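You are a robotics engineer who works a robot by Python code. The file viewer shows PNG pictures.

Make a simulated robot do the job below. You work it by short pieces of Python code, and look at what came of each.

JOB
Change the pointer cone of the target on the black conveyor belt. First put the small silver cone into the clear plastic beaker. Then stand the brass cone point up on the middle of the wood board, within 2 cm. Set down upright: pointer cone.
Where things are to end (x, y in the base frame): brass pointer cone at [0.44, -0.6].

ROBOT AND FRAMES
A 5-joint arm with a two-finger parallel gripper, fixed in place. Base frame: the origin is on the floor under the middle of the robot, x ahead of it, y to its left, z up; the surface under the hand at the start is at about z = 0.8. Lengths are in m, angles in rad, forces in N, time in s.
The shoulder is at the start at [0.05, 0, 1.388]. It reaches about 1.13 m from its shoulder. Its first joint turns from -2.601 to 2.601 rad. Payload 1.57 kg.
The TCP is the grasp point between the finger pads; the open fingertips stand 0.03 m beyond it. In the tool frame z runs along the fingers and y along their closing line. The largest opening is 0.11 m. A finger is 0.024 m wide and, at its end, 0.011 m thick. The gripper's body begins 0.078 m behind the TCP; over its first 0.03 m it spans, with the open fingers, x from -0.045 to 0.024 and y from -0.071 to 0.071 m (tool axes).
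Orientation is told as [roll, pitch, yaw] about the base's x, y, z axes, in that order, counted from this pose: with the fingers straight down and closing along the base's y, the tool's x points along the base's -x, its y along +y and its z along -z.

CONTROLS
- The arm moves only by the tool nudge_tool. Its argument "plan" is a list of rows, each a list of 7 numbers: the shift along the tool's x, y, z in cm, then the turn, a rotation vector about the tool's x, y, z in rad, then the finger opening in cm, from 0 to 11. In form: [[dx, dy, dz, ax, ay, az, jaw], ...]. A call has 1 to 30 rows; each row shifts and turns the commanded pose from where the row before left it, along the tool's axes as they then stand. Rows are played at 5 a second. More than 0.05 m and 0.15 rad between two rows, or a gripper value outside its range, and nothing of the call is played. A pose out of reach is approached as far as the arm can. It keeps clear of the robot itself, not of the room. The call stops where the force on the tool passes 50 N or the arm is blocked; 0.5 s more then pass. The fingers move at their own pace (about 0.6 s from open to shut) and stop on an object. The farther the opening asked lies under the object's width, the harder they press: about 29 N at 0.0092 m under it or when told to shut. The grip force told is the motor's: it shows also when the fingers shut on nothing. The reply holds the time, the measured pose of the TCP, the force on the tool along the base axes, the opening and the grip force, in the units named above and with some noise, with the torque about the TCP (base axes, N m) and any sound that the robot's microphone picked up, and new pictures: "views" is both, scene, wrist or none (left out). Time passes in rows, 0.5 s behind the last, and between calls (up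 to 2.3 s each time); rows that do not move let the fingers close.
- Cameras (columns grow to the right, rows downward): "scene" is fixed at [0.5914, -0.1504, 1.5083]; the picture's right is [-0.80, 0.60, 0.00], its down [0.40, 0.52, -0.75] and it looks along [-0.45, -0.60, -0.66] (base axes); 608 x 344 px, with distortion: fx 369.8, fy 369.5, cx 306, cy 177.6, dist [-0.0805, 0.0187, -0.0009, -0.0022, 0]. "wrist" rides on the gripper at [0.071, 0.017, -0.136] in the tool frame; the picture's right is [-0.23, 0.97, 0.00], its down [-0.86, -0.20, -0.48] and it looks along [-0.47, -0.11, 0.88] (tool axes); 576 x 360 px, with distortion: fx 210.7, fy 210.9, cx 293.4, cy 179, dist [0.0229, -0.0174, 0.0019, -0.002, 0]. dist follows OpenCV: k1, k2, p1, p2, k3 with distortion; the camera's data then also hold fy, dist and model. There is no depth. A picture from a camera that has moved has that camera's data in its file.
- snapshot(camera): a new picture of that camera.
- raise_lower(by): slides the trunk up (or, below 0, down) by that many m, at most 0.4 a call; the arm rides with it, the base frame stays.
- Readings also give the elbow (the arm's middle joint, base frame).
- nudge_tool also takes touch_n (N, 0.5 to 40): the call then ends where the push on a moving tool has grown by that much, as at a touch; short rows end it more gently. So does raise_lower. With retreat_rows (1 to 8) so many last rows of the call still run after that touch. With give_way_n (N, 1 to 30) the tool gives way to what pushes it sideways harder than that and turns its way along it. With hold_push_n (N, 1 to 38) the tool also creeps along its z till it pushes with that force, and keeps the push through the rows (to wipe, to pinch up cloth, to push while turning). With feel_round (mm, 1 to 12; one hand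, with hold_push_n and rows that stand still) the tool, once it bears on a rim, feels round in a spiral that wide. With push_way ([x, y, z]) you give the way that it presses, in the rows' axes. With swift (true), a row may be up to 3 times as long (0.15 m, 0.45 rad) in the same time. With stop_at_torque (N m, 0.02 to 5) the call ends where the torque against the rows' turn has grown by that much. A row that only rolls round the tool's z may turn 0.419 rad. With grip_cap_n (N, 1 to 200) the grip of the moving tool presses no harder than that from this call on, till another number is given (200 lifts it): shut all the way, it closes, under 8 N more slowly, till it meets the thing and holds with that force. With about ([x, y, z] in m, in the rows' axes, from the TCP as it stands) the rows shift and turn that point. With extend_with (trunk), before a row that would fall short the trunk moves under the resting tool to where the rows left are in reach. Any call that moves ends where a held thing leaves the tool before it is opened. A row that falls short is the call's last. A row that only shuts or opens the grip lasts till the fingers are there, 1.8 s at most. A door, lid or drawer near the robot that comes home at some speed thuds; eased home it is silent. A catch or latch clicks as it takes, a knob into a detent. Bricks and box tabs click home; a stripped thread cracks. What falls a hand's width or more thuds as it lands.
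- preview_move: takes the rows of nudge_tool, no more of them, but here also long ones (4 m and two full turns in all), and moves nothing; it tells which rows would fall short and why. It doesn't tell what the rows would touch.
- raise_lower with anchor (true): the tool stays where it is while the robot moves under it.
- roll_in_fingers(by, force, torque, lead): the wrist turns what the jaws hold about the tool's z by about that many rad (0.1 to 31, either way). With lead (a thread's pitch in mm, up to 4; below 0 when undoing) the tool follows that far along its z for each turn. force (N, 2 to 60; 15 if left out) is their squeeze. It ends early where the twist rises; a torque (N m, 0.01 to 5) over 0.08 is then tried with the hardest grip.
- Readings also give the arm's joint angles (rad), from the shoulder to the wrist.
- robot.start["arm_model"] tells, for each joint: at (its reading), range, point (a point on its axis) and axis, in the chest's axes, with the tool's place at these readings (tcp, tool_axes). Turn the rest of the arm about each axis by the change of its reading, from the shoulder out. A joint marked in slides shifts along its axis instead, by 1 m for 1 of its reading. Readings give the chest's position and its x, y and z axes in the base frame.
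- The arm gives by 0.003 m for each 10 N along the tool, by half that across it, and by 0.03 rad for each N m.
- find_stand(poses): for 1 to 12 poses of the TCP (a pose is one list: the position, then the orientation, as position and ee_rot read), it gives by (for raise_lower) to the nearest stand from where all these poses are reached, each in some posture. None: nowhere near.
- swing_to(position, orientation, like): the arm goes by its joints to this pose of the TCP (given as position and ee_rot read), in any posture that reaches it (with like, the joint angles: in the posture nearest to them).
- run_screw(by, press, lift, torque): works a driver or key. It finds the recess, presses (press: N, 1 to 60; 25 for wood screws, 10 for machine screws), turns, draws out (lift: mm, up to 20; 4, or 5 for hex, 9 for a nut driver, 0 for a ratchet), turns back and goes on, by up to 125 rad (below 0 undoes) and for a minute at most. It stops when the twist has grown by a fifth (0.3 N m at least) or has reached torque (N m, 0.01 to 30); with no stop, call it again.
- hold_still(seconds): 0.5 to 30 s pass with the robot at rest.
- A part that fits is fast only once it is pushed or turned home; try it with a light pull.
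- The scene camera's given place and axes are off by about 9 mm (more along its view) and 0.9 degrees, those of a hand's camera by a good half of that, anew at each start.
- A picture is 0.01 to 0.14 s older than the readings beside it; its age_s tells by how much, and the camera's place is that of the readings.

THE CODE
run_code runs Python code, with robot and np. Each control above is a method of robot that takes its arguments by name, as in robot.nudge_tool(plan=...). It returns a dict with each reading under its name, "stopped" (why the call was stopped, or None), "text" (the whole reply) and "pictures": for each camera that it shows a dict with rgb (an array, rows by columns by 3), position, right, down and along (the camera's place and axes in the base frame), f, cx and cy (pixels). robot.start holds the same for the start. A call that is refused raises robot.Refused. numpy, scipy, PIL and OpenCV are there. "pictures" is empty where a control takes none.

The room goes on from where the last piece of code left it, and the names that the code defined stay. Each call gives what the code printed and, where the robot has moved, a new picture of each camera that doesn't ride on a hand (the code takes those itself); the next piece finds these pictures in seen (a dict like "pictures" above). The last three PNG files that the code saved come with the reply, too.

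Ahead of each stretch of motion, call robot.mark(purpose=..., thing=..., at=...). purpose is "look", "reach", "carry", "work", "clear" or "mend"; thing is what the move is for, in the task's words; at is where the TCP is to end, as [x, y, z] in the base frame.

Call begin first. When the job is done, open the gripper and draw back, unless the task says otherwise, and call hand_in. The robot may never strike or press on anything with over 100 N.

Request:
begin()

```text
The code runs in /workdir/runs/start0.
t: 0.0
position: [0.259, -0.5301, 1.1503]
ee_rot: [0.0, 0.001, 0.001]
ft_force: [0.9, -0.2, 0.3]
torque: [0.02, -0.02, -0.04]
width: 0.11
gripper_force: 0.1
joint angles: [1.196, 0.0, 0.0, 0.049, 0.0, -1.571, -1.196]
elbow: [0.2226, -0.441, 1.3856]
trunk travel left (down, up): [-0.883, 0.087]
chest position: [-0.0003, 0.0009, 1.3878]
chest axes: [[1.0, 0.0002, 0.0], [-0.0002, 1.0, 0.0], [0.0, 0.0, 1.0]]
at 0 s; pictures: scene
```

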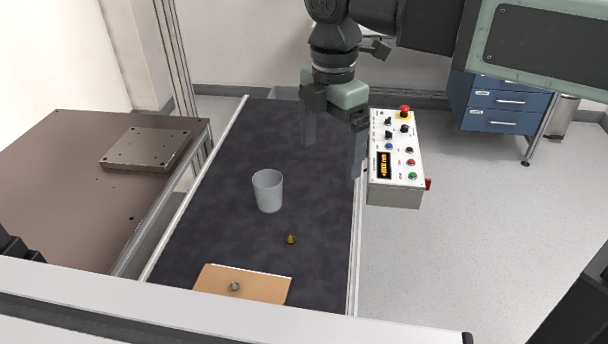

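```python
from PIL import Image
import cv2
print({k:v for k,v in robot.start.items() if k!='pictures'})
s=robot.snapshot(camera='scene'); w=robot.snapshot(camera='wrist')
print(s.keys())
S=s['pictures']['scene'];W=w['pictures']['wrist']
for p in (S,W): print({k:v for k,v in p.items() if k!='rgb'})
Image.fromarray(S['rgb']).resize((1824,1032),Image.LANCZOS).save('s.png')
Image.fromarray(W['rgb']).resize((1728,1080),Image.LANCZOS).save('w.png')
Image.fromarray(S['rgb'][150:320,170:340]).resize((1190,1190),Image.BICUBIC).save('s2.png')
```

```text
{'stopped': None, 'text': 't: 0.0\nposition: [0.259, -0.5301, 1.1503]\nee_rot: [0.0, 0.001, 0.001]\nft_force: [0.9, -0.2, 0.3]\ntorque: [0.02, -0.02, -0.04]\nwidth: 0.11\ngripper_force: 0.1\njoint angles: [1.196, 0.0, 0.0, 0.049, 0.0, -1.571, -1.196]\nelbow: [0.2226, -0.441, 1.3856]\ntrunk travel left (down, up): [-0.883, 0.087]\nchest position: [-0.0003, 0.0009, 1.3878]\nchest axes: [[1.0, 0.0002, 0.0], [-0.0002, 1.0, 0.0], [0.0, 0.0, 1.0]]', 't': 0.0, 'position': [0.259, -0.5301, 1.1503], 'ee_rot': [0.0, 0.001, 0.001], 'ft_force': [0.9, -0.2, 0.3], 'torque': [0.02, -0.02, -0.04], 'width': 0.11, 'gripper_force': 0.1, 'joint angles': [1.196, 0.0, 0.0, 0.049, 0.0, -1.571, -1.196], 'elbow': [0.2226, -0.441, 1.3856], 'trunk travel left (down, up)': [-0.883, 0.087], 'chest position': [-0.0003, 0.0009, 1.3878], 'chest axes': [[1.0, 0.0002, 0.0], [-0.0002, 1.0, 0.0], [0.0, 0.0, 1.0]], 'arm_model': {'at': [1.19625, 0.00017, 0.0, 0.04957, -0.00017, -1.5708, -1.19642], 'range': [[-2.56563, 2.56563], [0.0, 0.0], [0.0, 0.0], [0.0, 0.38397], [-2.86234, 2.86234], [-2.00713, 2.00713], [-3.00197, 3.00197]], 'point': [[0.0501, 0.0, -0.1098], [0.0501, 0.0, 0.0002], [0.1964, -0.3722, 0.0002], [0.2219, -0.437, 0.0002], [0.2219, -0.437, 0.0002], [0.2585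, -0.53, 0.0002], [0.2585, -0.53, -0.0648]], 'axis': [[0.0, 0.0, -1.0], [0.0, 0.0, 0.0], [0.0, 0.0, 0.0], [0.3659, -0.9307, 0.0], [0.3659, -0.9307, 0.0], [-0.9306, -0.3659, 0.0001], [-0.0001, -0.0001, -1.0]], 'slides': [False, False, False, True, False, False, False], 'tcp': [0.2584, -0.53, -0.2378], 'tool_axes': [[-1.0, -0.0002, 0.0001], [-0.0002, 1.0, -0.0001], [-0.0001, -0.0001, -1.0]]}}
dict_keys(['stopped', 'text', 'taken', 'pictures'])
{'position': array([ 0.5914, -0.1504,  1.5083]), 'right': array([-0.7981,  0.6025,  0.    ]), 'down': array([ 0.3959,  0.5244, -0.7538]), 'along': array([-0.4542, -0.6016, -0.6571]), 'f': 369.8, 'cx': 306.0, 'cy': 177.6, 'fy': 369.5, 'dist': array([-0.0805,  0.0187, -0.0009, -0.0022,  0.    ]), 'model': 'radial', 'age_s': 0.062}
{'position': array([ 0.1871, -0.5139,  1.2854]), 'right': array([ 2.262e-01,  9.740e-01, -7.000e-04]), 'down': array([ 0.8552, -0.1983,  0.4788]), 'along': array([ 0.4663, -0.1089, -0.8779]), 'f': 210.7, 'cx': 293.4, 'cy': 179.0, 'fy': 210.9, 'dist': array([ 0.0229, -0.0174,  0.0019, -0.002 ,  0.    ]), 'model': 'radial', 'age_s': 0.035}
at 0 s; pictures: s.png, w.png, s2.png
```

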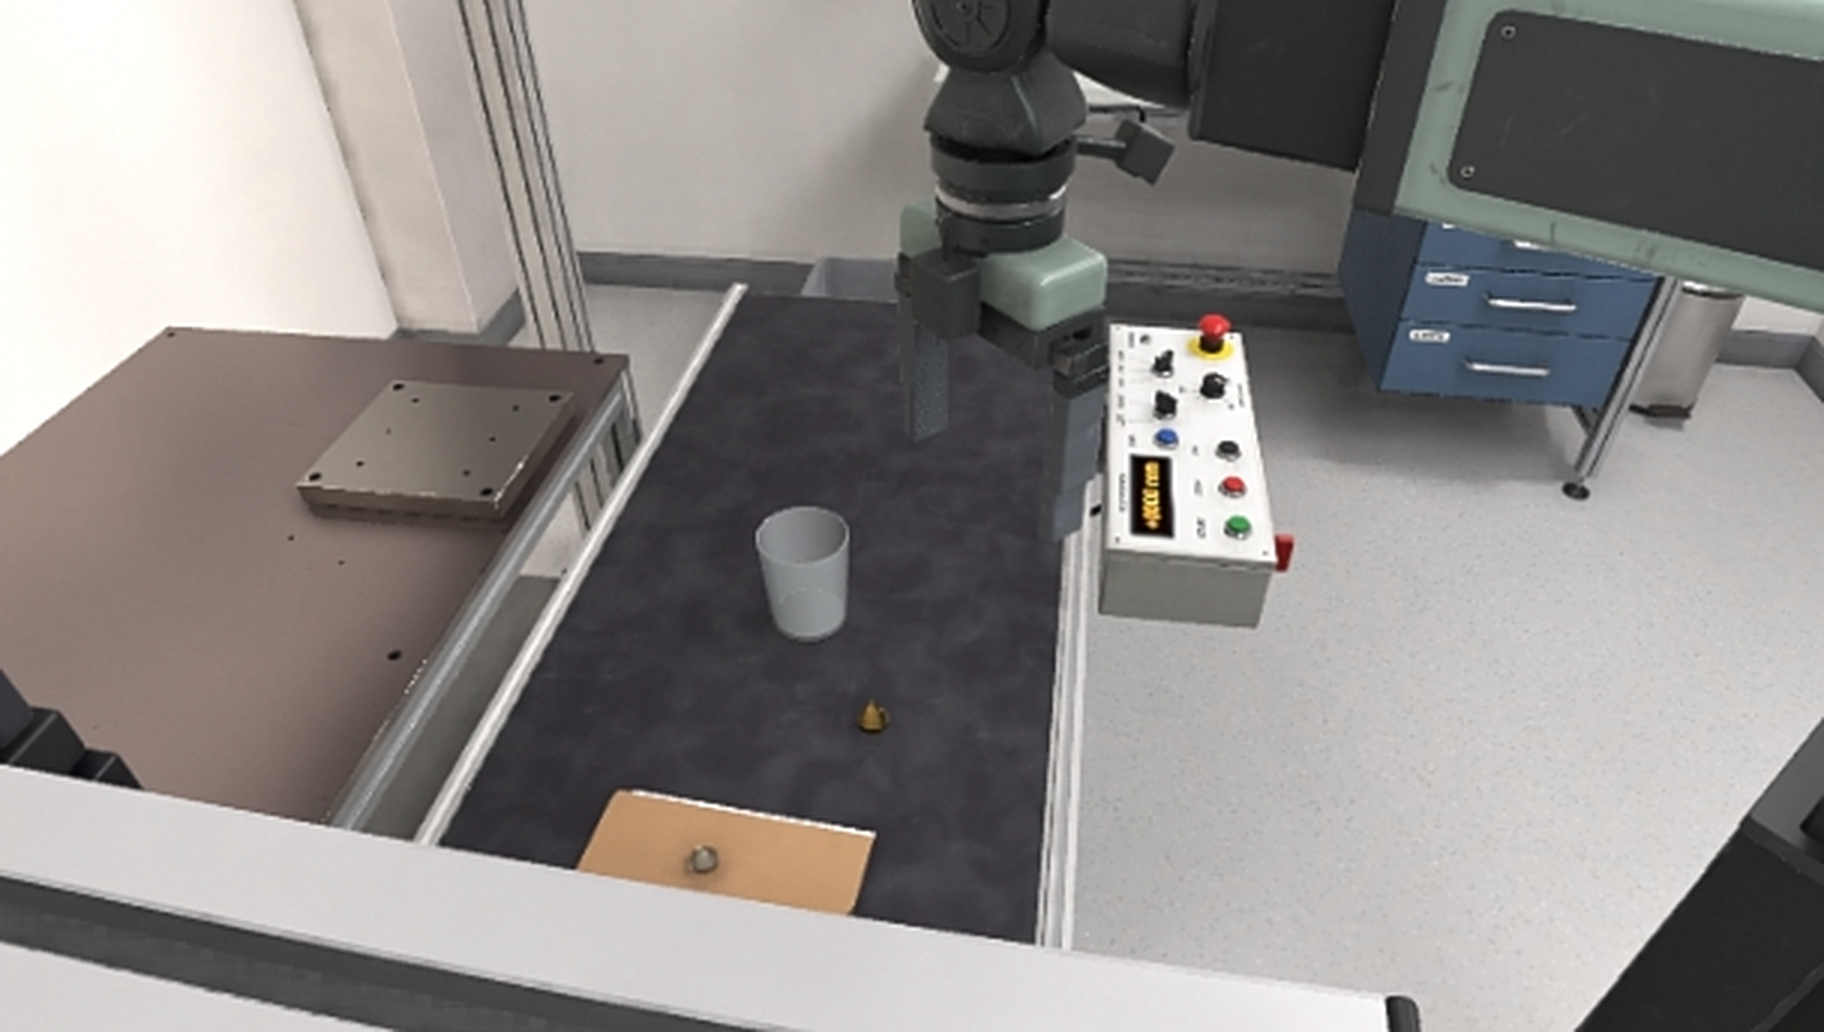

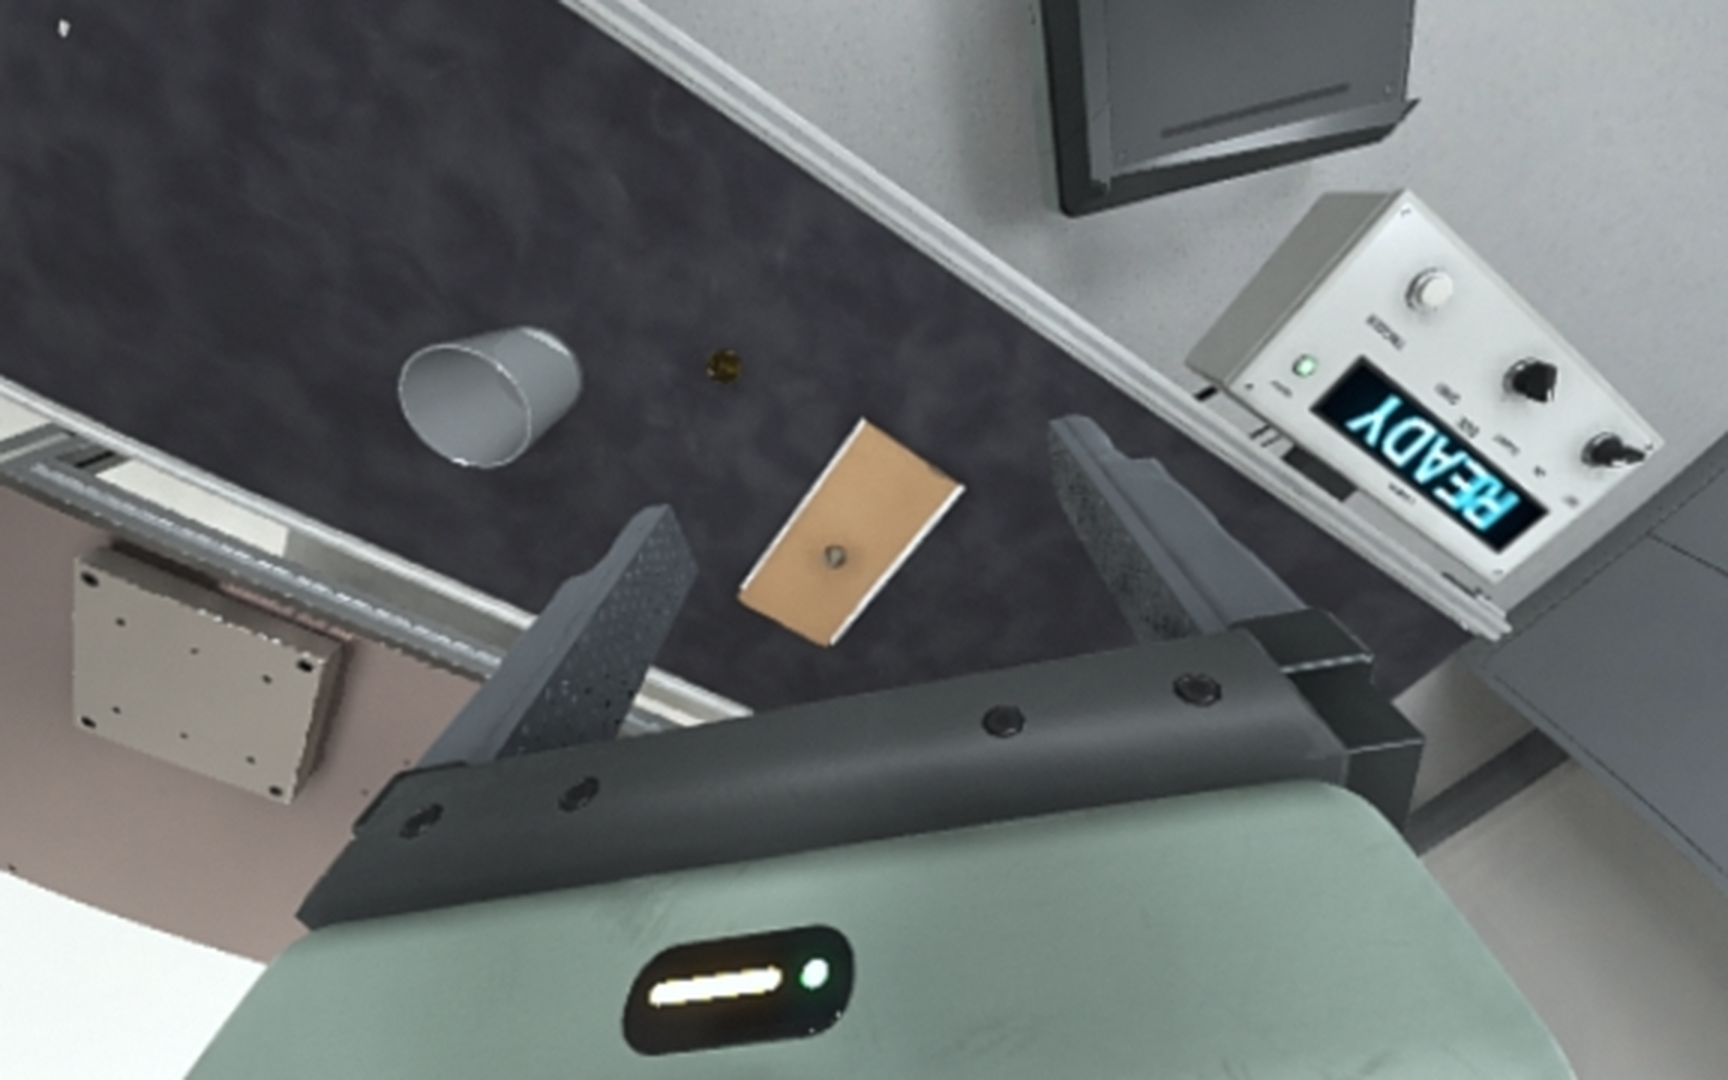

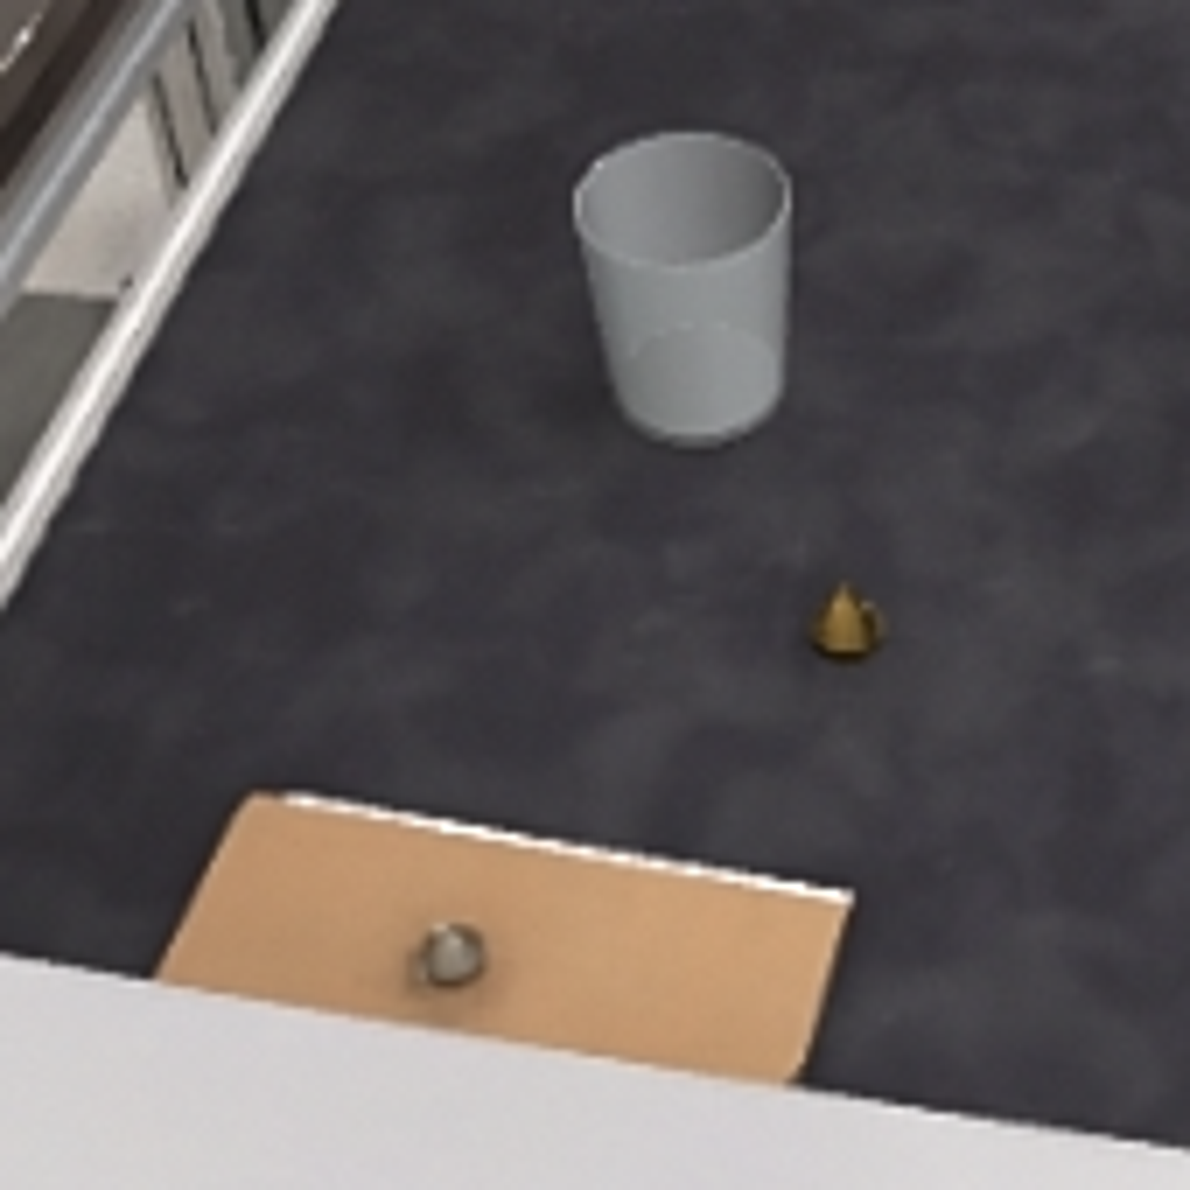

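```python
def ray(P,u,v):
    K=np.array([[P['f'],0,P['cx']],[0,P['fy'],P['cy']],[0,0,1]])
    x,y=cv2.undistortPoints(np.array([[[u,v]]],float),K,np.array(P['dist'],float))[0,0]
    d=x*np.array(P['right'])+y*np.array(P['down'])+np.array(P['along'])
    return np.array(P['position']),d/np.linalg.norm(d)
def onz(P,u,v,z):
    o,d=ray(P,u,v); return o+d*(z-o[2])/d[2]
def tri(*obs):
    A=np.zeros((3,3));b=np.zeros(3);rs=[ray(*o) for o in obs]
    for o,d in rs:
        M=np.eye(3)-np.outer(d,d);A+=M;b+=M@o
    p=np.linalg.solve(A,b)
    return p,[float(np.linalg.norm(np.cross(p-o,d))) for o,d in rs]
def proj(P,X):
    X=np.atleast_2d(X)-np.array(P['position'])
    Rm=np.array([P['right'],P['down'],P['along']])
    K=np.array([[P['f'],0,P['cx']],[0,P['fy'],P['cy']],[0,0,1]])
    return cv2.projectPoints((X@Rm.T).astype(float),np.zeros(3),np.zeros(3),K,np.array(P['dist'],float))[0][:,0]
def avg(cam,n=8):
    ps=[robot.snapshot(camera=cam)['pictures'][cam] for i in range(n)]
    P=dict(ps[0]);P['rgb']=np.mean([p['rgb'].astype(float) for p in ps],0).round().astype(np.uint8)
    for k in('position','right','down','along'):P[k]=np.mean([p[k] for p in ps],0)
    return P
def crop(P,u,v,h,name=None,k=None,gam=1):
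    k=k or int(900/(2*h));u=int(round(u));v=int(round(v))
    im=Image.fromarray((255*(P['rgb']/255.)**gam).astype(np.uint8)).crop((u-h,v-h,u+h,v+h)).resize((2*h*k,2*h*k),Image.BICUBIC)
    if name: im.save(name)
    print('crop origin',u-h,v-h,'k',k)
    return im
np.set_printoptions(precision=4,suppress=True)
c=lambda a:(a+0.5)/3-0.5
pts={'silver':((704,858),(835,556)),'brass':((872,718),(724,366)),'bc1':((876,832),(863,419)),'bc2':((619,790),(739,596)),'rim':((803,536),(466,403))}
for k,(a,b) in pts.items():
    print(k,tri((S,c(a[0]),c(a[1])),(W,c(b[0]),c(b[1]))),onz(S,c(a[0]),c(a[1]),.81),onz(W,c(b[0]),c(b[1]),.81))
for b in [(863,419),(739,596),(829,646),(965,487)]: print(onz(W,c(b[0]),c(b[1]),.81))
S0=avg('scene');W0=avg('wrist')
ims=[crop(S0,234,286,12,k=25),crop(S0,290,239,12,k=25,gam=.7),crop(W0,278,185,12,k=25),crop(W0,241,122,12,k=25,gam=.6)]
M=Image.new('RGB',(1200,1200))
for i,im in enumerate(ims):M.paste(im,(600*(i%2),600*(i//2)))
M.save('m.png')
```

```text
silver (array([ 0.4481, -0.6118,  0.8008]), [0.007073940413063471, 0.007073940413063409]) [ 0.4475 -0.5984  0.81  ] [ 0.4479 -0.616   0.81  ]
brass (array([ 0.27  , -0.652 ,  0.7924]), [0.007694097291847752, 0.00769409729184773]) [ 0.2752 -0.632   0.81  ] [ 0.2712 -0.6537  0.81  ]
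bc1 (array([ 0.3334, -0.5577,  0.7955]), [0.007978398216034499, 0.0079783982160343]) [ 0.3352 -0.542   0.81  ] [ 0.3339 -0.5628  0.81  ]
bc2 (array([ 0.4705, -0.7082,  0.7979]), [0.007698827375961437, 0.007698827375961505]) [ 0.4705 -0.6898  0.81  ] [ 0.4685 -0.7108  0.81  ]
rim (array([ 0.2402, -0.7915,  0.8833]), [0.008515491791538841, 0.00851549179153868]) [ 0.1992 -0.854   0.81  ] [ 0.2539 -0.8538  0.81  ]
[ 0.3339 -0.5628  0.81  ]
[ 0.4685 -0.7108  0.81  ]
[ 0.5413 -0.647   0.81  ]
[ 0.4087 -0.4951  0.81  ]
crop origin 222 274 k 25
crop origin 278 227 k 25
crop origin 266 173 k 25
crop origin 229 110 k 25
at 0 s; pictures: m.png
```

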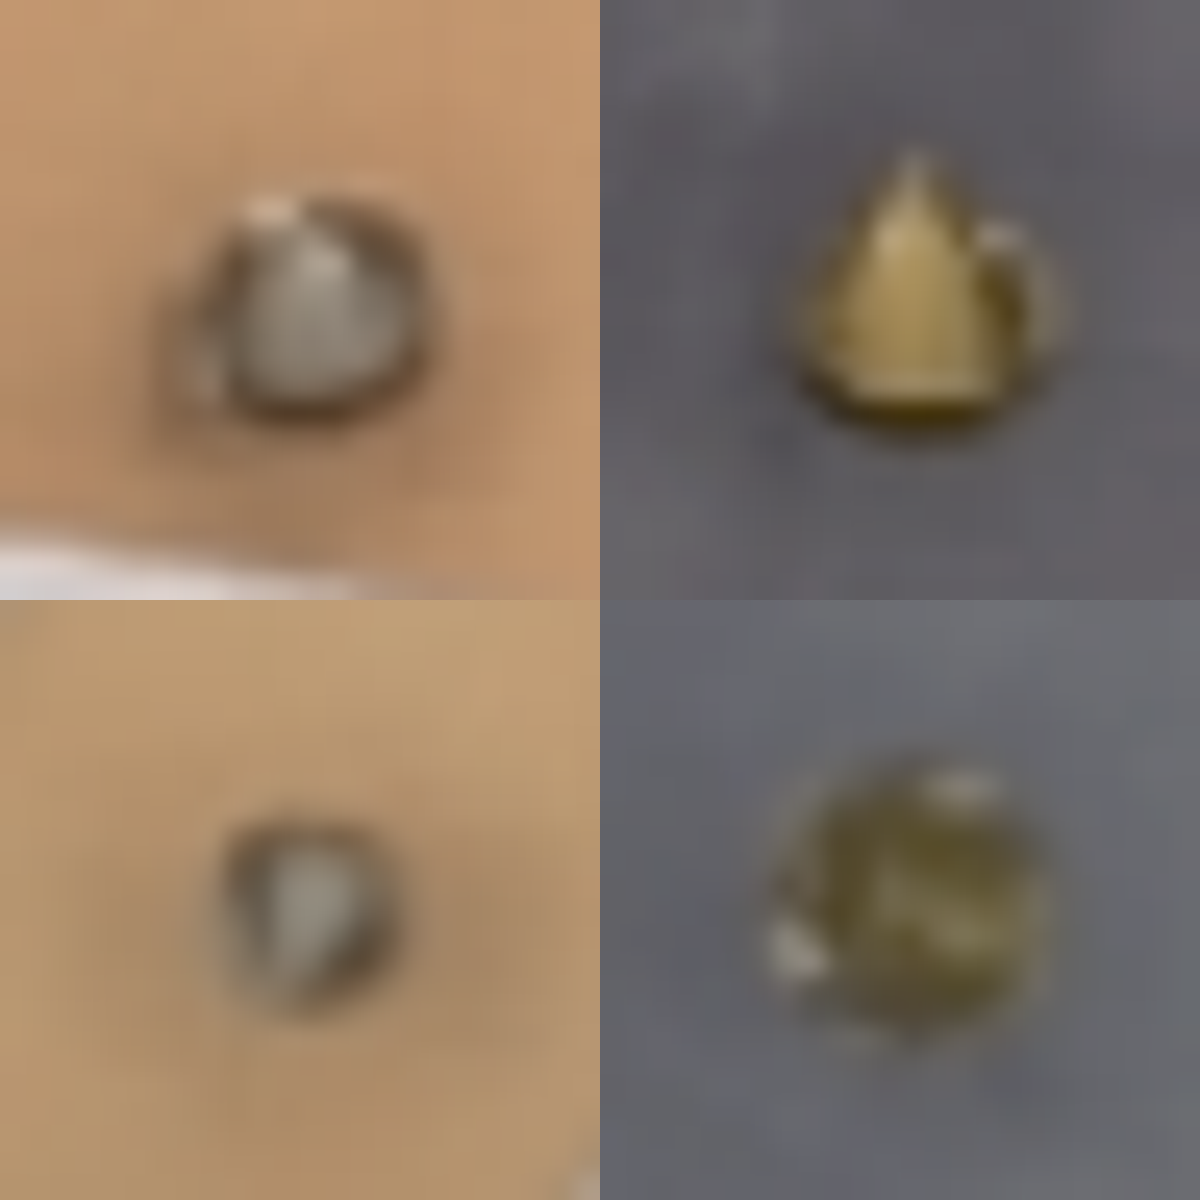

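```python
for b in [(1500,640),(1395,690),(1470,635),(560,0),(1190,420),(0,378),(750,712)]: print(b,onz(W,c(b[0]),c(b[1]),.80))
print('box')
for b in [(1405,190),(1222,390),(1505,590),(1662,442)]: print(b,onz(W,c(b[0]),c(b[1]),.85),onz(W,c(b[0]),c(b[1]),.9))
print('bar')
for z in (1.0,1.1,1.2,1.3,1.4):
    print([onz(S,c(a[0]),c(a[1]),z) for a in [(0,765),(1390,995)]])
print('panel')
for a in [(1110,325),(1240,335),(1278,565),(1105,555)]: print(onz(S,c(a[0]),c(a[1]),.87))
# fingertips
from scipy.spatial.transform import Rotation as Rot
R0=np.diag([-1.,1,-1])
def Rof(e): return Rot.from_euler('xyz',e).as_matrix()@R0
p=np.array(robot.start['position']);R=Rof(robot.start['ee_rot'])
tips=np.array([[x,y,.03] for y in(-.066,-.055,.055,.066) for x in(-.012,.012)])
print((proj(S0,p+tips@R.T)+.5)*3);print((proj(W0,p+tips@R.T)+.5)*3)
crop(S0,335,135,55,'a.png',gam=.6)
Image.fromarray((255*(W0['rgb'][120:280,120:460]/255.)**.7).astype(np.uint8)).resize((1700,800),Image.BICUBIC).save('b.png')
print(robot.find_stand(poses=[[.448,-.612,.84,0,0,0],[.24,-.79,.85,0,0,0],[.27,-.65,.83,0,0,0]]))
print(robot.preview_move(plan=[[-18.9,-8.2,22,0,0,0,5]])['text'])
```

```text
(1500, 640) [ 0.6853 -0.0223  0.8   ]
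(1395, 690) [ 0.7284 -0.1121  0.8   ]
(1470, 635) [ 0.6723 -0.0521  0.8   ]
(560, 0) [ 0.046  -0.6771  0.8   ]
(1190, 420) [ 0.3963 -0.3115  0.8   ]
(0, 378) [ 0.148  -1.2125  0.8   ]
(750, 712) [ 0.6119 -0.7507  0.8   ]
box
(1405, 190) [ 0.2565 -0.2055  0.85  ] [ 0.2486 -0.2409  0.9   ]
(1222, 390) [ 0.3577 -0.3108  0.85  ] [ 0.3381 -0.3342  0.9   ]
(1505, 590) [ 0.5799 -0.0805  0.85  ] [ 0.5348 -0.1303  0.9   ]
(1662, 442) [0.4683 0.0087 0.85  ] [ 0.436  -0.0513  0.9   ]
bar
[array([ 0.7932, -0.7742,  1.    ]), array([ 0.2627, -0.2085,  1.    ])]
[array([ 0.7535, -0.6514,  1.1   ]), array([ 0.3273, -0.1971,  1.1   ])]
[array([ 0.7138, -0.5287,  1.2   ]), array([ 0.392 , -0.1856,  1.2   ])]
[array([ 0.6741, -0.406 ,  1.3   ]), array([ 0.4567, -0.1742,  1.3   ])]
[array([ 0.6344, -0.2833,  1.4   ]), array([ 0.5214, -0.1628,  1.4   ])]
panel
[-0.2369 -0.8906  0.87  ]
[-0.3397 -0.7883  0.87  ]
[-0.0707 -0.5168  0.87  ]
[ 0.0393 -0.6163  0.87  ]
[[ 898.1737  421.5041]
 [ 929.7372  407.8069]
 [ 909.0793  430.0165]
 [ 940.7742  416.0463]
 [1031.3332  525.6259]
 [1064.1571  508.3993]
 [1045.0257  536.3553]
 [1077.9372  518.7417]]
[[ 681.2805  568.3062]
 [ 649.7638  498.5434]
 [ 715.6339  561.1826]
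 [ 686.0894  490.5738]
 [1081.6458  485.5535]
 [1074.4805  405.0301]
 [1120.9992  477.4521]
 [1116.414   395.7644]]
crop origin 280 80 k 8
{'stopped': None, 'text': 'by: None', 'by': None, 'pictures': {}}
would fall short: row 1 (row 1: the arm can't take that pose from this posture; short by 0.3 m and 0.0 rad; no clear posture reaches the last pose from here; with extend_with the robot looks for a place from which the rows are in reach)
at 0 s; pictures: scene, a.png, b.png
```

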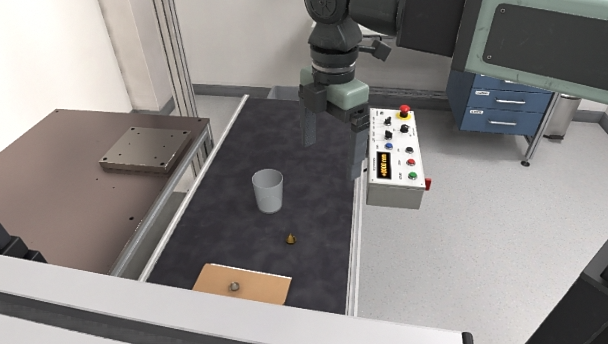

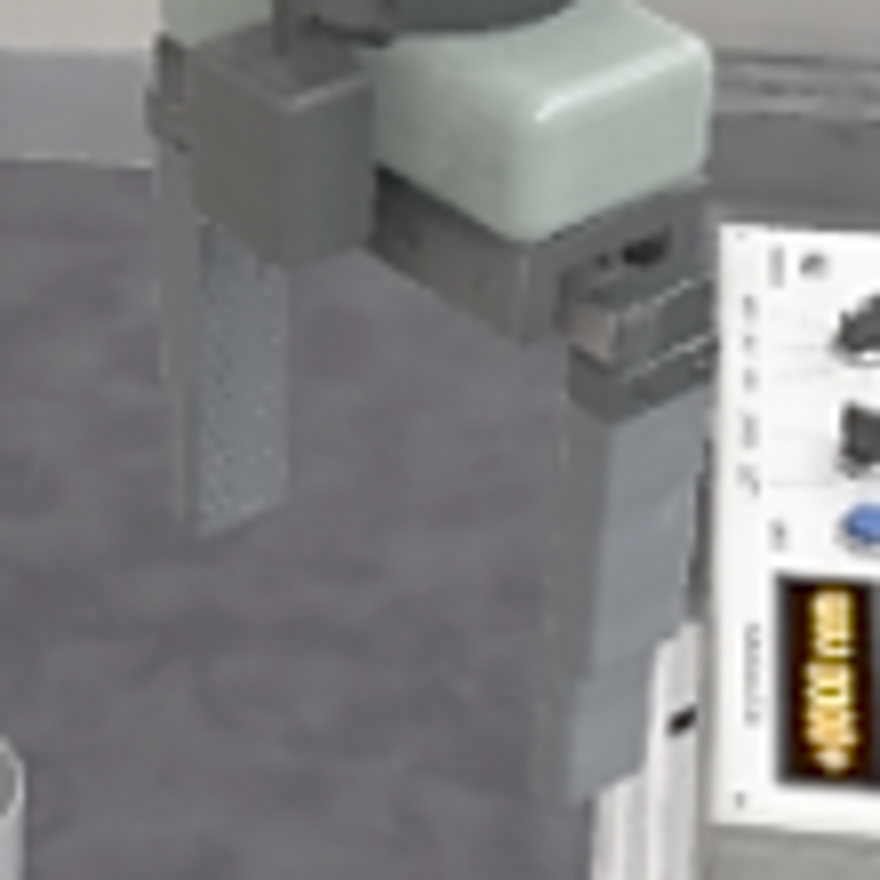

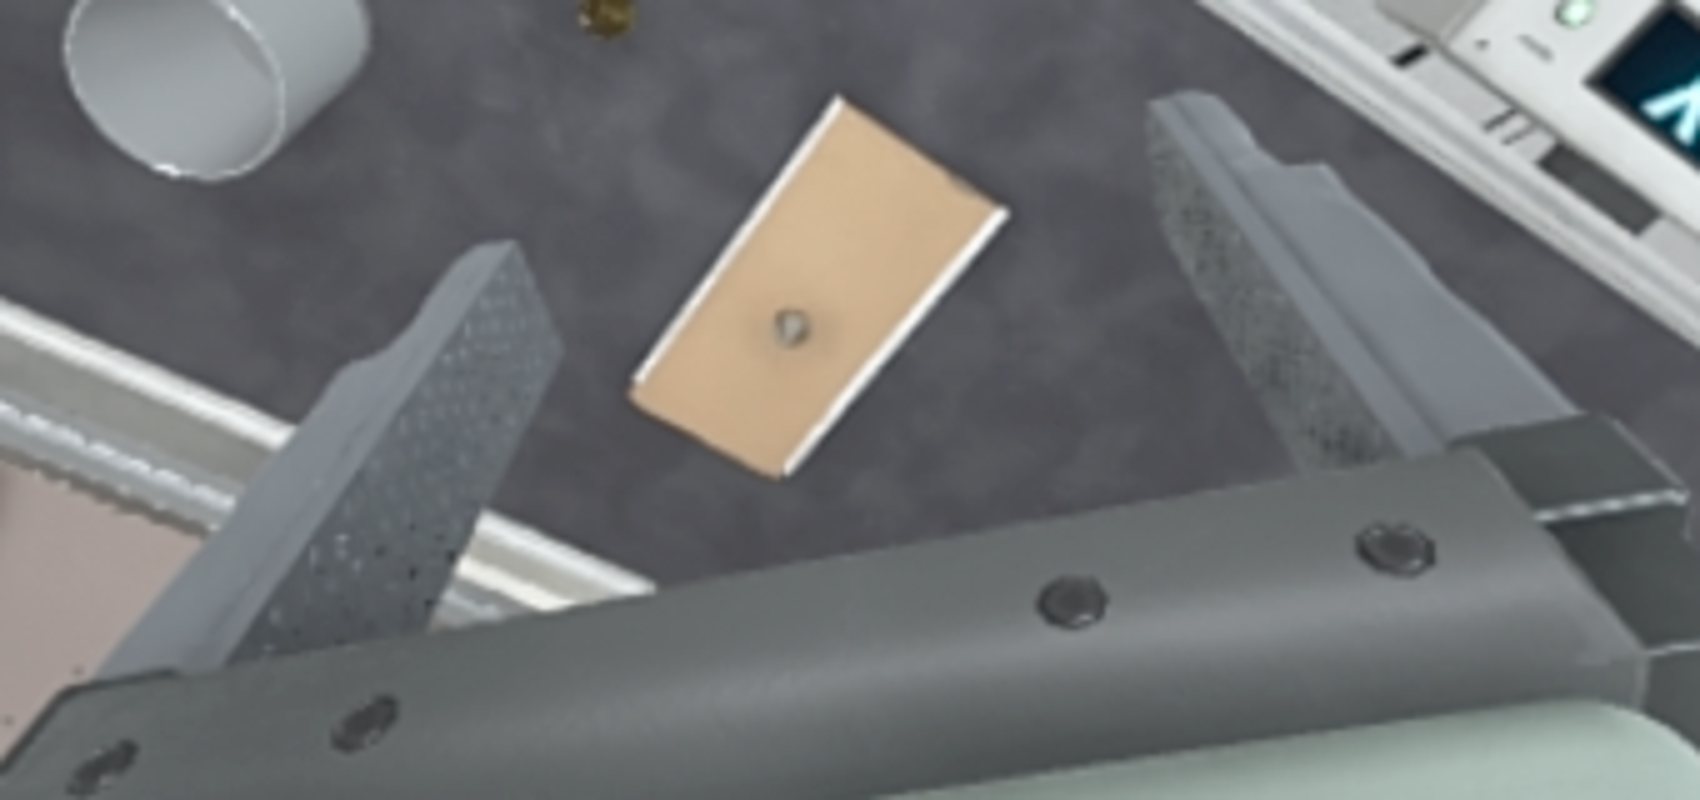

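```python
for ps in ([[.448,-.612,.84,0,0,0]],[[.24,-.79,.85,0,0,0]],[[.27,-.65,.83,0,0,0]],[[.448,-.612,.84,0,0,0],[.27,-.65,.84,0,0,0]],[[.448,-.612,.84,0,0,0],[.448,-.612,.86,0,0,0]]):
    print(ps,robot.find_stand(poses=ps)['text'])
for pl in ([[-18.9,-8.2,0,0,0,0,5]],[[0,0,1,0,0,0,5]],[[0,0,2,0,0,0,5]],[[0,0,4,0,0,0,5]],[[0,0,8,0,0,0,5]],[[0,0,2,0,0,0,5]]*10,[[-1.89,-.82,2.2,0,0,0,5]]*10,[[0,0,-2,0,0,0,5]]*4):
    print(pl[0],len(pl),robot.preview_move(plan=pl)['text'])
```

```text
[[0.448, -0.612, 0.84, 0, 0, 0]] by: None
[[0.24, -0.79, 0.85, 0, 0, 0]] by: -0.3
[[0.27, -0.65, 0.83, 0, 0, 0]] by: None
[[0.448, -0.612, 0.84, 0, 0, 0], [0.27, -0.65, 0.84, 0, 0, 0]] by: None
[[0.448, -0.612, 0.84, 0, 0, 0], [0.448, -0.612, 0.86, 0, 0, 0]] by: None
[-18.9, -8.2, 0, 0, 0, 0, 5] 1 every row is in reach
[0, 0, 1, 0, 0, 0, 5] 1 would fall short: row 1 (row 1: the arm can't take that pose from this posture; short by 0.01 m and 0.0 rad; no clear posture reaches the last pose from here; with extend_with the robot looks for a place from which the rows are in reach)
[0, 0, 2, 0, 0, 0, 5] 1 would fall short: row 1 (row 1: the arm can't take that pose from this posture; short by 0.02 m and 0.0 rad; no clear posture reaches the last pose from here; with extend_with the robot looks for a place from which the rows are in reach)
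[0, 0, 4, 0, 0, 0, 5] 1 would fall short: row 1 (row 1: the arm can't take that pose from this posture; short by 0.039 m and 0.0 rad; no clear posture reaches the last pose from here; with extend_with the robot looks for a place from which the rows are in reach)
[0, 0, 8, 0, 0, 0, 5] 1 would fall short: row 1 (row 1: the arm can't take that pose from this posture; short by 0.079 m and 0.0 rad; no clear posture reaches the last pose from here; with extend_with the robot looks for a place from which the rows are in reach)
[0, 0, 2, 0, 0, 0, 5] 10 would fall short: row 1, 2, 3, 4, 5, 6, 7, 8, 9, 10 (row 1: the arm can't take that pose from this posture; short by 0.02 m and 0.0 rad; the last pose is in reach with the trunk moved by -0.2 m; with extend_with the robot looks for a place from which the rows are in reach)
[-1.89, -0.82, 2.2, 0, 0, 0, 5] 10 would fall short: row 1, 2, 3, 4, 5, 6, 7, 8, 9, 10 (row 1: the arm can't take that pose from this posture; short by 0.029 m and 0.0 rad; no clear posture reaches the last pose from here; with extend_with the robot looks for a place from which the rows are in reach)
[0, 0, -2, 0, 0, 0, 5] 4 would fall short: row 1, 2, 3, 4 (row 1: the arm can't take that pose from this posture; short by 0.02 m and 0.0 rad; no clear posture reaches the last pose from here; with extend_with the robot looks for a place from which the rows are in reach)
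at 0 s; pictures: scene
```

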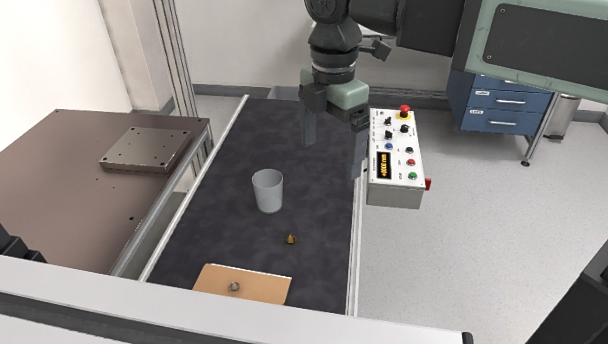

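```python
from PIL import ImageDraw
def sheet(items,name,h=12,k=16,cols=4,gam=.65):
    n=len(items);sz=2*h*k;M=Image.new('RGB',(cols*sz,((n+cols-1)//cols)*sz))
    for i,(P,u,v) in enumerate(items):
        u0=int(round(u))-h;v0=int(round(v))-h
        im=Image.fromarray((255*(P['rgb']/255.)**gam).astype(np.uint8)).crop((u0,v0,u0+2*h,v0+2*h)).resize((sz,sz),Image.BICUBIC)
        d=ImageDraw.Draw(im);x=(u-u0+.5)*k;y=(v-v0+.5)*k
        d.line([x-6,y,x+6,y],fill='red');d.line([x,y-6,x,y+6],fill='red');d.text((3,3),f'{i}: {u:.1f},{v:.1f}',fill='red');d.rectangle([0,0,sz-1,sz-1],outline='black')
        M.paste(im,(sz*(i%cols),sz*(i//cols)))
    M.save(name)
it=[(W0,222.3,167.5),(W0,232.2,189.3),(W0,349,140.3),(W0,351.5,165),
(S0,304.3,146.7),(S0,315.9,141.8),(S0,351,180.5),(S0,360,176),
(W0,287.2,138.7),(W0,245.5,198.5),(W0,275.8,215.2),(W0,321.5,161.9),
(S0,291.6,276.7),(S0,205.5,262.5),(S0,284.2,302),(S0,267,178)]
sheet(it,'m.png')
```

```text
at 0 s; pictures: m.png
```

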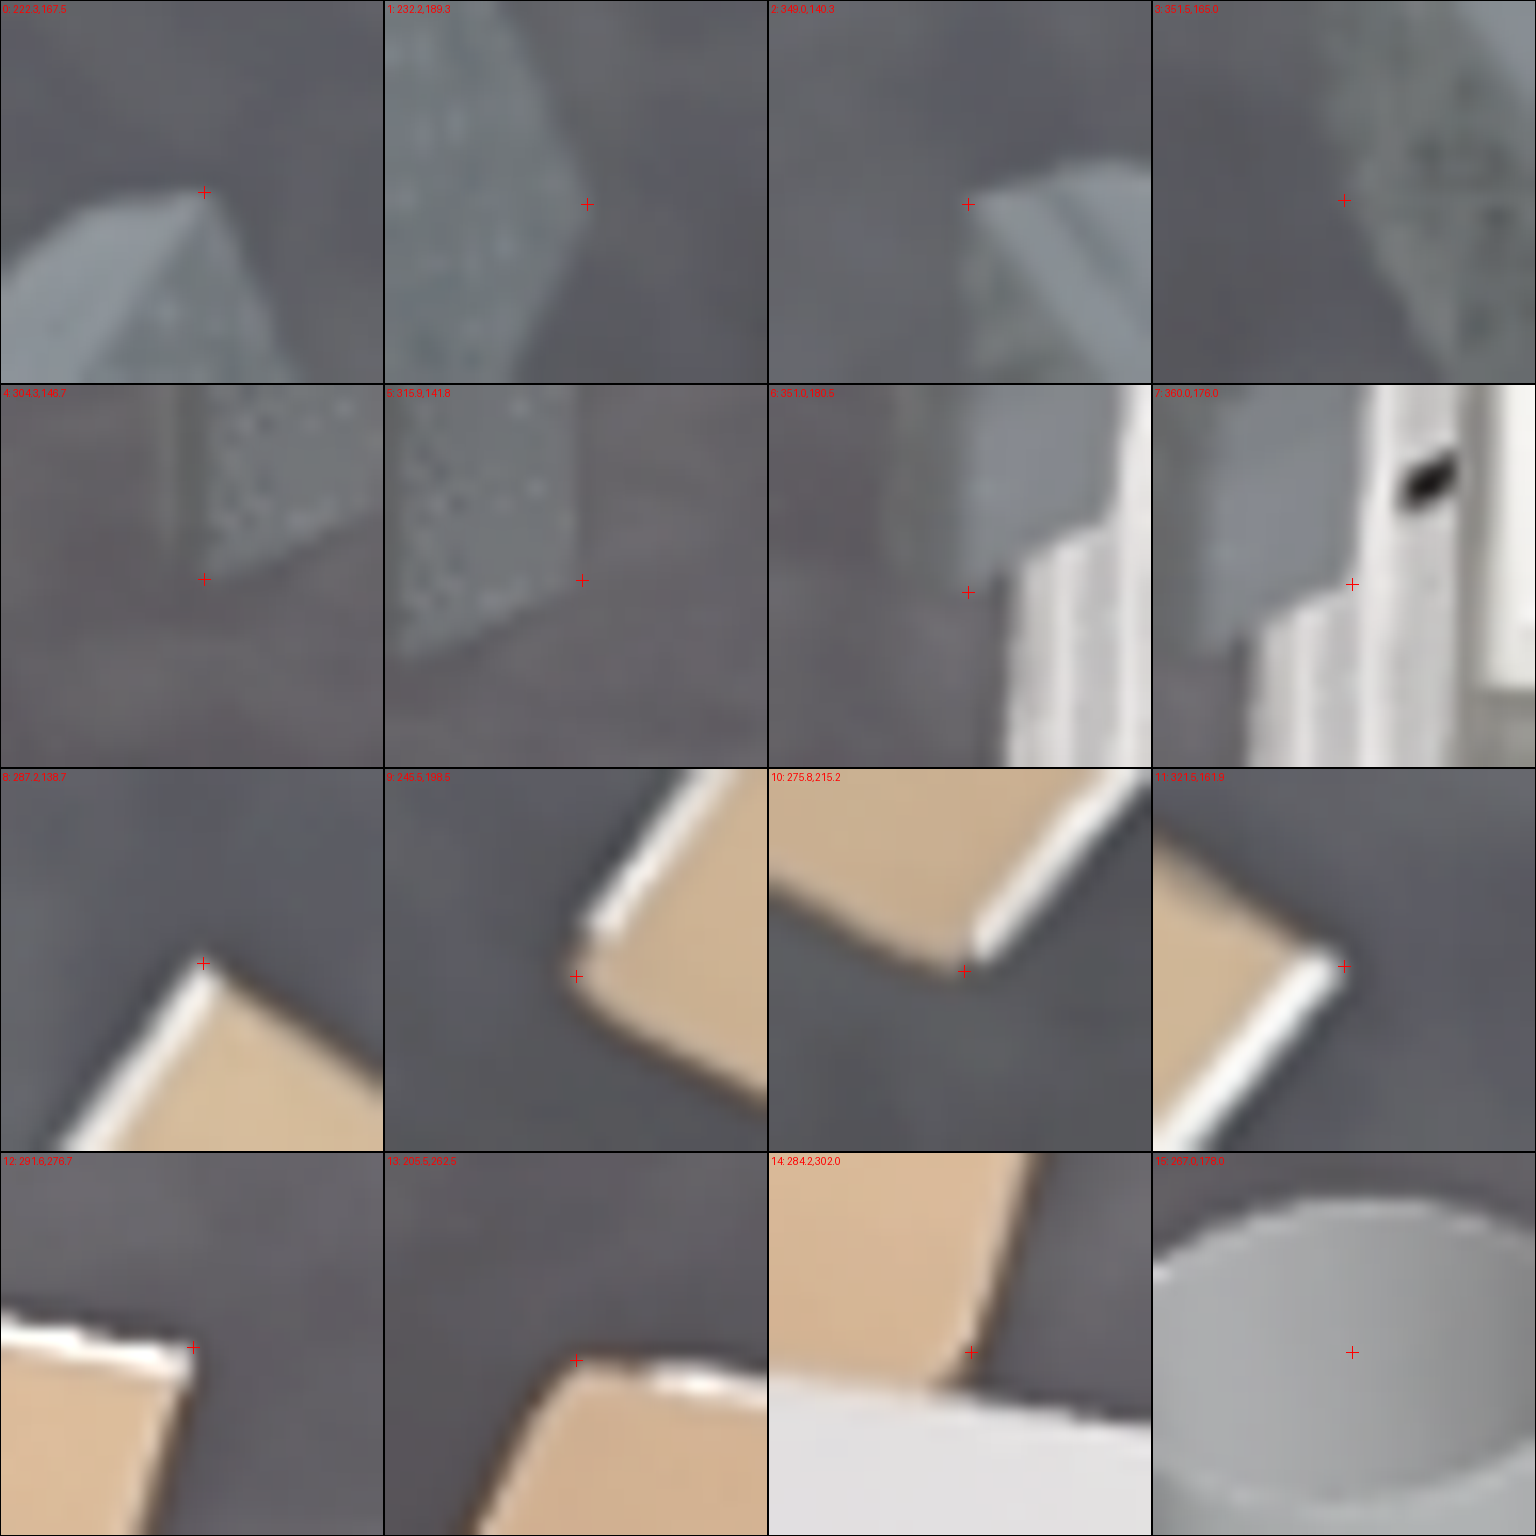

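```python
from scipy.optimize import least_squares
def corr(P,x):
    Q=dict(P);Rm=np.array([P['right'],P['down'],P['along']]).T
    U,_,Vt=np.linalg.svd(Rm);Rm=U@Vt
    Q['position']=np.array(P['position'])+Rm@x[:3]
    R2=Rm@Rot.from_rotvec(x[3:6]).as_matrix()
    Q['right'],Q['down'],Q['along']=R2.T
    return Q
print(W0['position'],W['position'],W0['along'],W['along'])
p0=np.array(robot.start['position']);Rs=Rof(robot.start['ee_rot'])
T=lambda x,y,z=.03:p0+Rs@np.array([x,y,z])
fixed=[('w',W0,T(.012,-.055),(222.3,167.3)),('w',W0,T(-.012,-.055),(232.5,189.3)),('w',W0,T(.012,.055),(348.8,140)),('w',W0,T(-.012,.055),(351.5,165.5)),
('s',S0,T(-.012,-.055),(304.3,147)),('s',S0,T(.012,-.055),(315.7,141.8))]
obs={'bc1':[('w',W0,(287.2,138.5)),('s',S0,(291.7,276.7))],
'bc2':[('w',W0,(244.6,198.8)),('s',S0,(205.2,262.3))],
'silver':[('w',W0,(278,185)),('s',S0,(234.2,286.2))],
'brass':[('w',W0,(241,121.7)),('s',S0,(290.3,239.3))],
'rim':[('w',W0,(155.3,133.8)),('s',S0,(267.2,178))]}
def BA(obs,fixed,extra=None):
    names=list(obs)
    X0=np.concatenate([np.zeros(12)]+[tri(*[(o[1],*o[2]) for o in obs[n]])[0] for n in names])
    def f(x):
        e={'w':x[:6],'s':x[6:12]};r=[x[:3]/.004,x[3:6]/.007,x[6:9]/np.array([.006,.006,.01]),x[9:12]/.011]
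        cache={}
        def C(c_,P):
            if id(P) not in cache: cache[id(P)]=corr(P,e[c_])
            return cache[id(P)]
        for c_,P,X,uv in fixed:r.append((proj(C(c_,P),X)[0]-uv)/.7)
        D={n:x[12+3*i:15+3*i] for i,n in enumerate(names)}
        for n in names:
            for c_,P,uv in obs[n]:r.append((proj(C(c_,P),D[n])[0]-uv)/.6)
        if extra:r.append(extra(D))
        return np.concatenate(r)
    s=least_squares(f,X0,x_scale=.01)
    cov=np.linalg.inv(s.jac.T@s.jac);sd=np.sqrt(np.diag(cov))
    print('w',s.x[:6],sd[:6],'\ns',s.x[6:12],sd[6:12]);print(np.round(s.fun,1))
    D={n:s.x[12+3*i:15+3*i] for i,n in enumerate(names)}
    for i,n in enumerate(names):print(n,D[n],sd[12+3*i:15+3*i])
    return s.x[:6],s.x[6:12],D
ew,es,D=BA(obs,fixed)
```

```text
[ 0.1871 -0.5139  1.2854] [ 0.1871 -0.5139  1.2854] [ 0.4663 -0.1089 -0.8779] [ 0.4663 -0.1089 -0.8779]
w [ 0.0054 -0.0031 -0.0039  0.0007  0.0036 -0.0017] [0.0012 0.0012 0.001  0.0061 0.006  0.004 ] 
s [-0.0011 -0.0026 -0.0003  0.0065 -0.0042 -0.0005] [0.0042 0.0043 0.009  0.0064 0.0061 0.0067]
[ 1.4 -0.8 -1.   0.1  0.5 -0.2 -0.2 -0.4 -0.   0.6 -0.4 -0.   0.2 -0.5
 -0.2  0.8  0.  -0.5  0.1  0.1  0.6 -0.4 -0.7  0.4 -0.1  0.1  0.2  0.1
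  0.2 -0.2 -0.2 -0.2 -0.2  0.2  0.2  0.1  0.1 -0.1 -0.1 -0.   0.  -0.
 -0.  -0. ]
bc1 [ 0.3308 -0.5555  0.8053] [0.0023 0.0024 0.0065]
bc2 [ 0.4698 -0.7088  0.8049] [0.0037 0.0043 0.0072]
silver [ 0.4469 -0.6087  0.8083] [0.0034 0.0031 0.0068]
brass [ 0.2699 -0.6486  0.8023] [0.0021 0.0033 0.0069]
rim [ 0.2402 -0.7897  0.8893] [0.0019 0.005  0.006 ]
at 0 s; pictures: none, as the robot has not moved
```

```python
cmd={'xy':np.array([0.2587,-0.5300]),'yaw':0.0,'jaw':11.}
def plan_to(xy,yaw=None,jaw=None,n=None):
    xy=np.array(xy,float);yaw=cmd['yaw'] if yaw is None else yaw;jaw=cmd['jaw'] if jaw is None else jaw
    d=xy-cmd['xy'];dy=yaw-cmd['yaw']
    n=n or int(max(2,np.ceil(np.linalg.norm(d)/.024),np.ceil(abs(dy)/.09)))
    s=(1-np.cos(np.linspace(0,np.pi,n+1)))/2;rows=[]
    for i in range(n):
        R=Rof([0,0,cmd['yaw']+dy*s[i]]);t=R.T@np.r_[d*(s[i+1]-s[i]),0]*100
        rows.append([float(t[0]),float(t[1]),0.,0.,0.,float(-dy*(s[i+1]-s[i])),float(cmd['jaw']+(jaw-cmd['jaw'])*s[i+1])])
    return rows,dict(xy=xy,yaw=yaw,jaw=jaw)
def go(xy,yaw=None,jaw=None,n=None,**kw):
    rows,new=plan_to(xy,yaw,jaw,n)
    pv=robot.preview_move(plan=rows)['text']
    assert 'every row' in pv,pv
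    r=robot.nudge_tool(plan=rows,**kw);cmd.update(new);print(r['text']);return r
robot.mark(purpose='reach',thing='small silver cone',at=[.447,-.609,.838])
r1=go([.447,-.609],.85,5.)
W1=avg('wrist');S1=avg('scene')
Image.fromarray(W1['rgb']).resize((1728,1080),Image.LANCZOS).save('w.png')
```

```text
t: 2.6
position: [0.4475, -0.6086, 1.1504]
ee_rot: [0.001, 0.0, 0.848]
ft_force: [0.4, 0.2, 0.2]
torque: [-0.01, -0.01, 0.01]
width: 0.0511
gripper_force: 0.1
joint angles: [0.991, 0.0, 0.0, 0.208, 0.0, -1.573, -1.841]
elbow: [0.3938, -0.5239, 1.3887]
joints allow a turn about the tool's z of: [4.712, -1.047]
trunk travel left (down, up): [-0.883, 0.087]
chest position: [-0.0002, 0.0009, 1.3878]
chest axes: [[1.0, 0.0002, 0.0], [-0.0002, 1.0, 0.0], [0.0, 0.0, 1.0]]
at 3 s; pictures: scene, w.png
```

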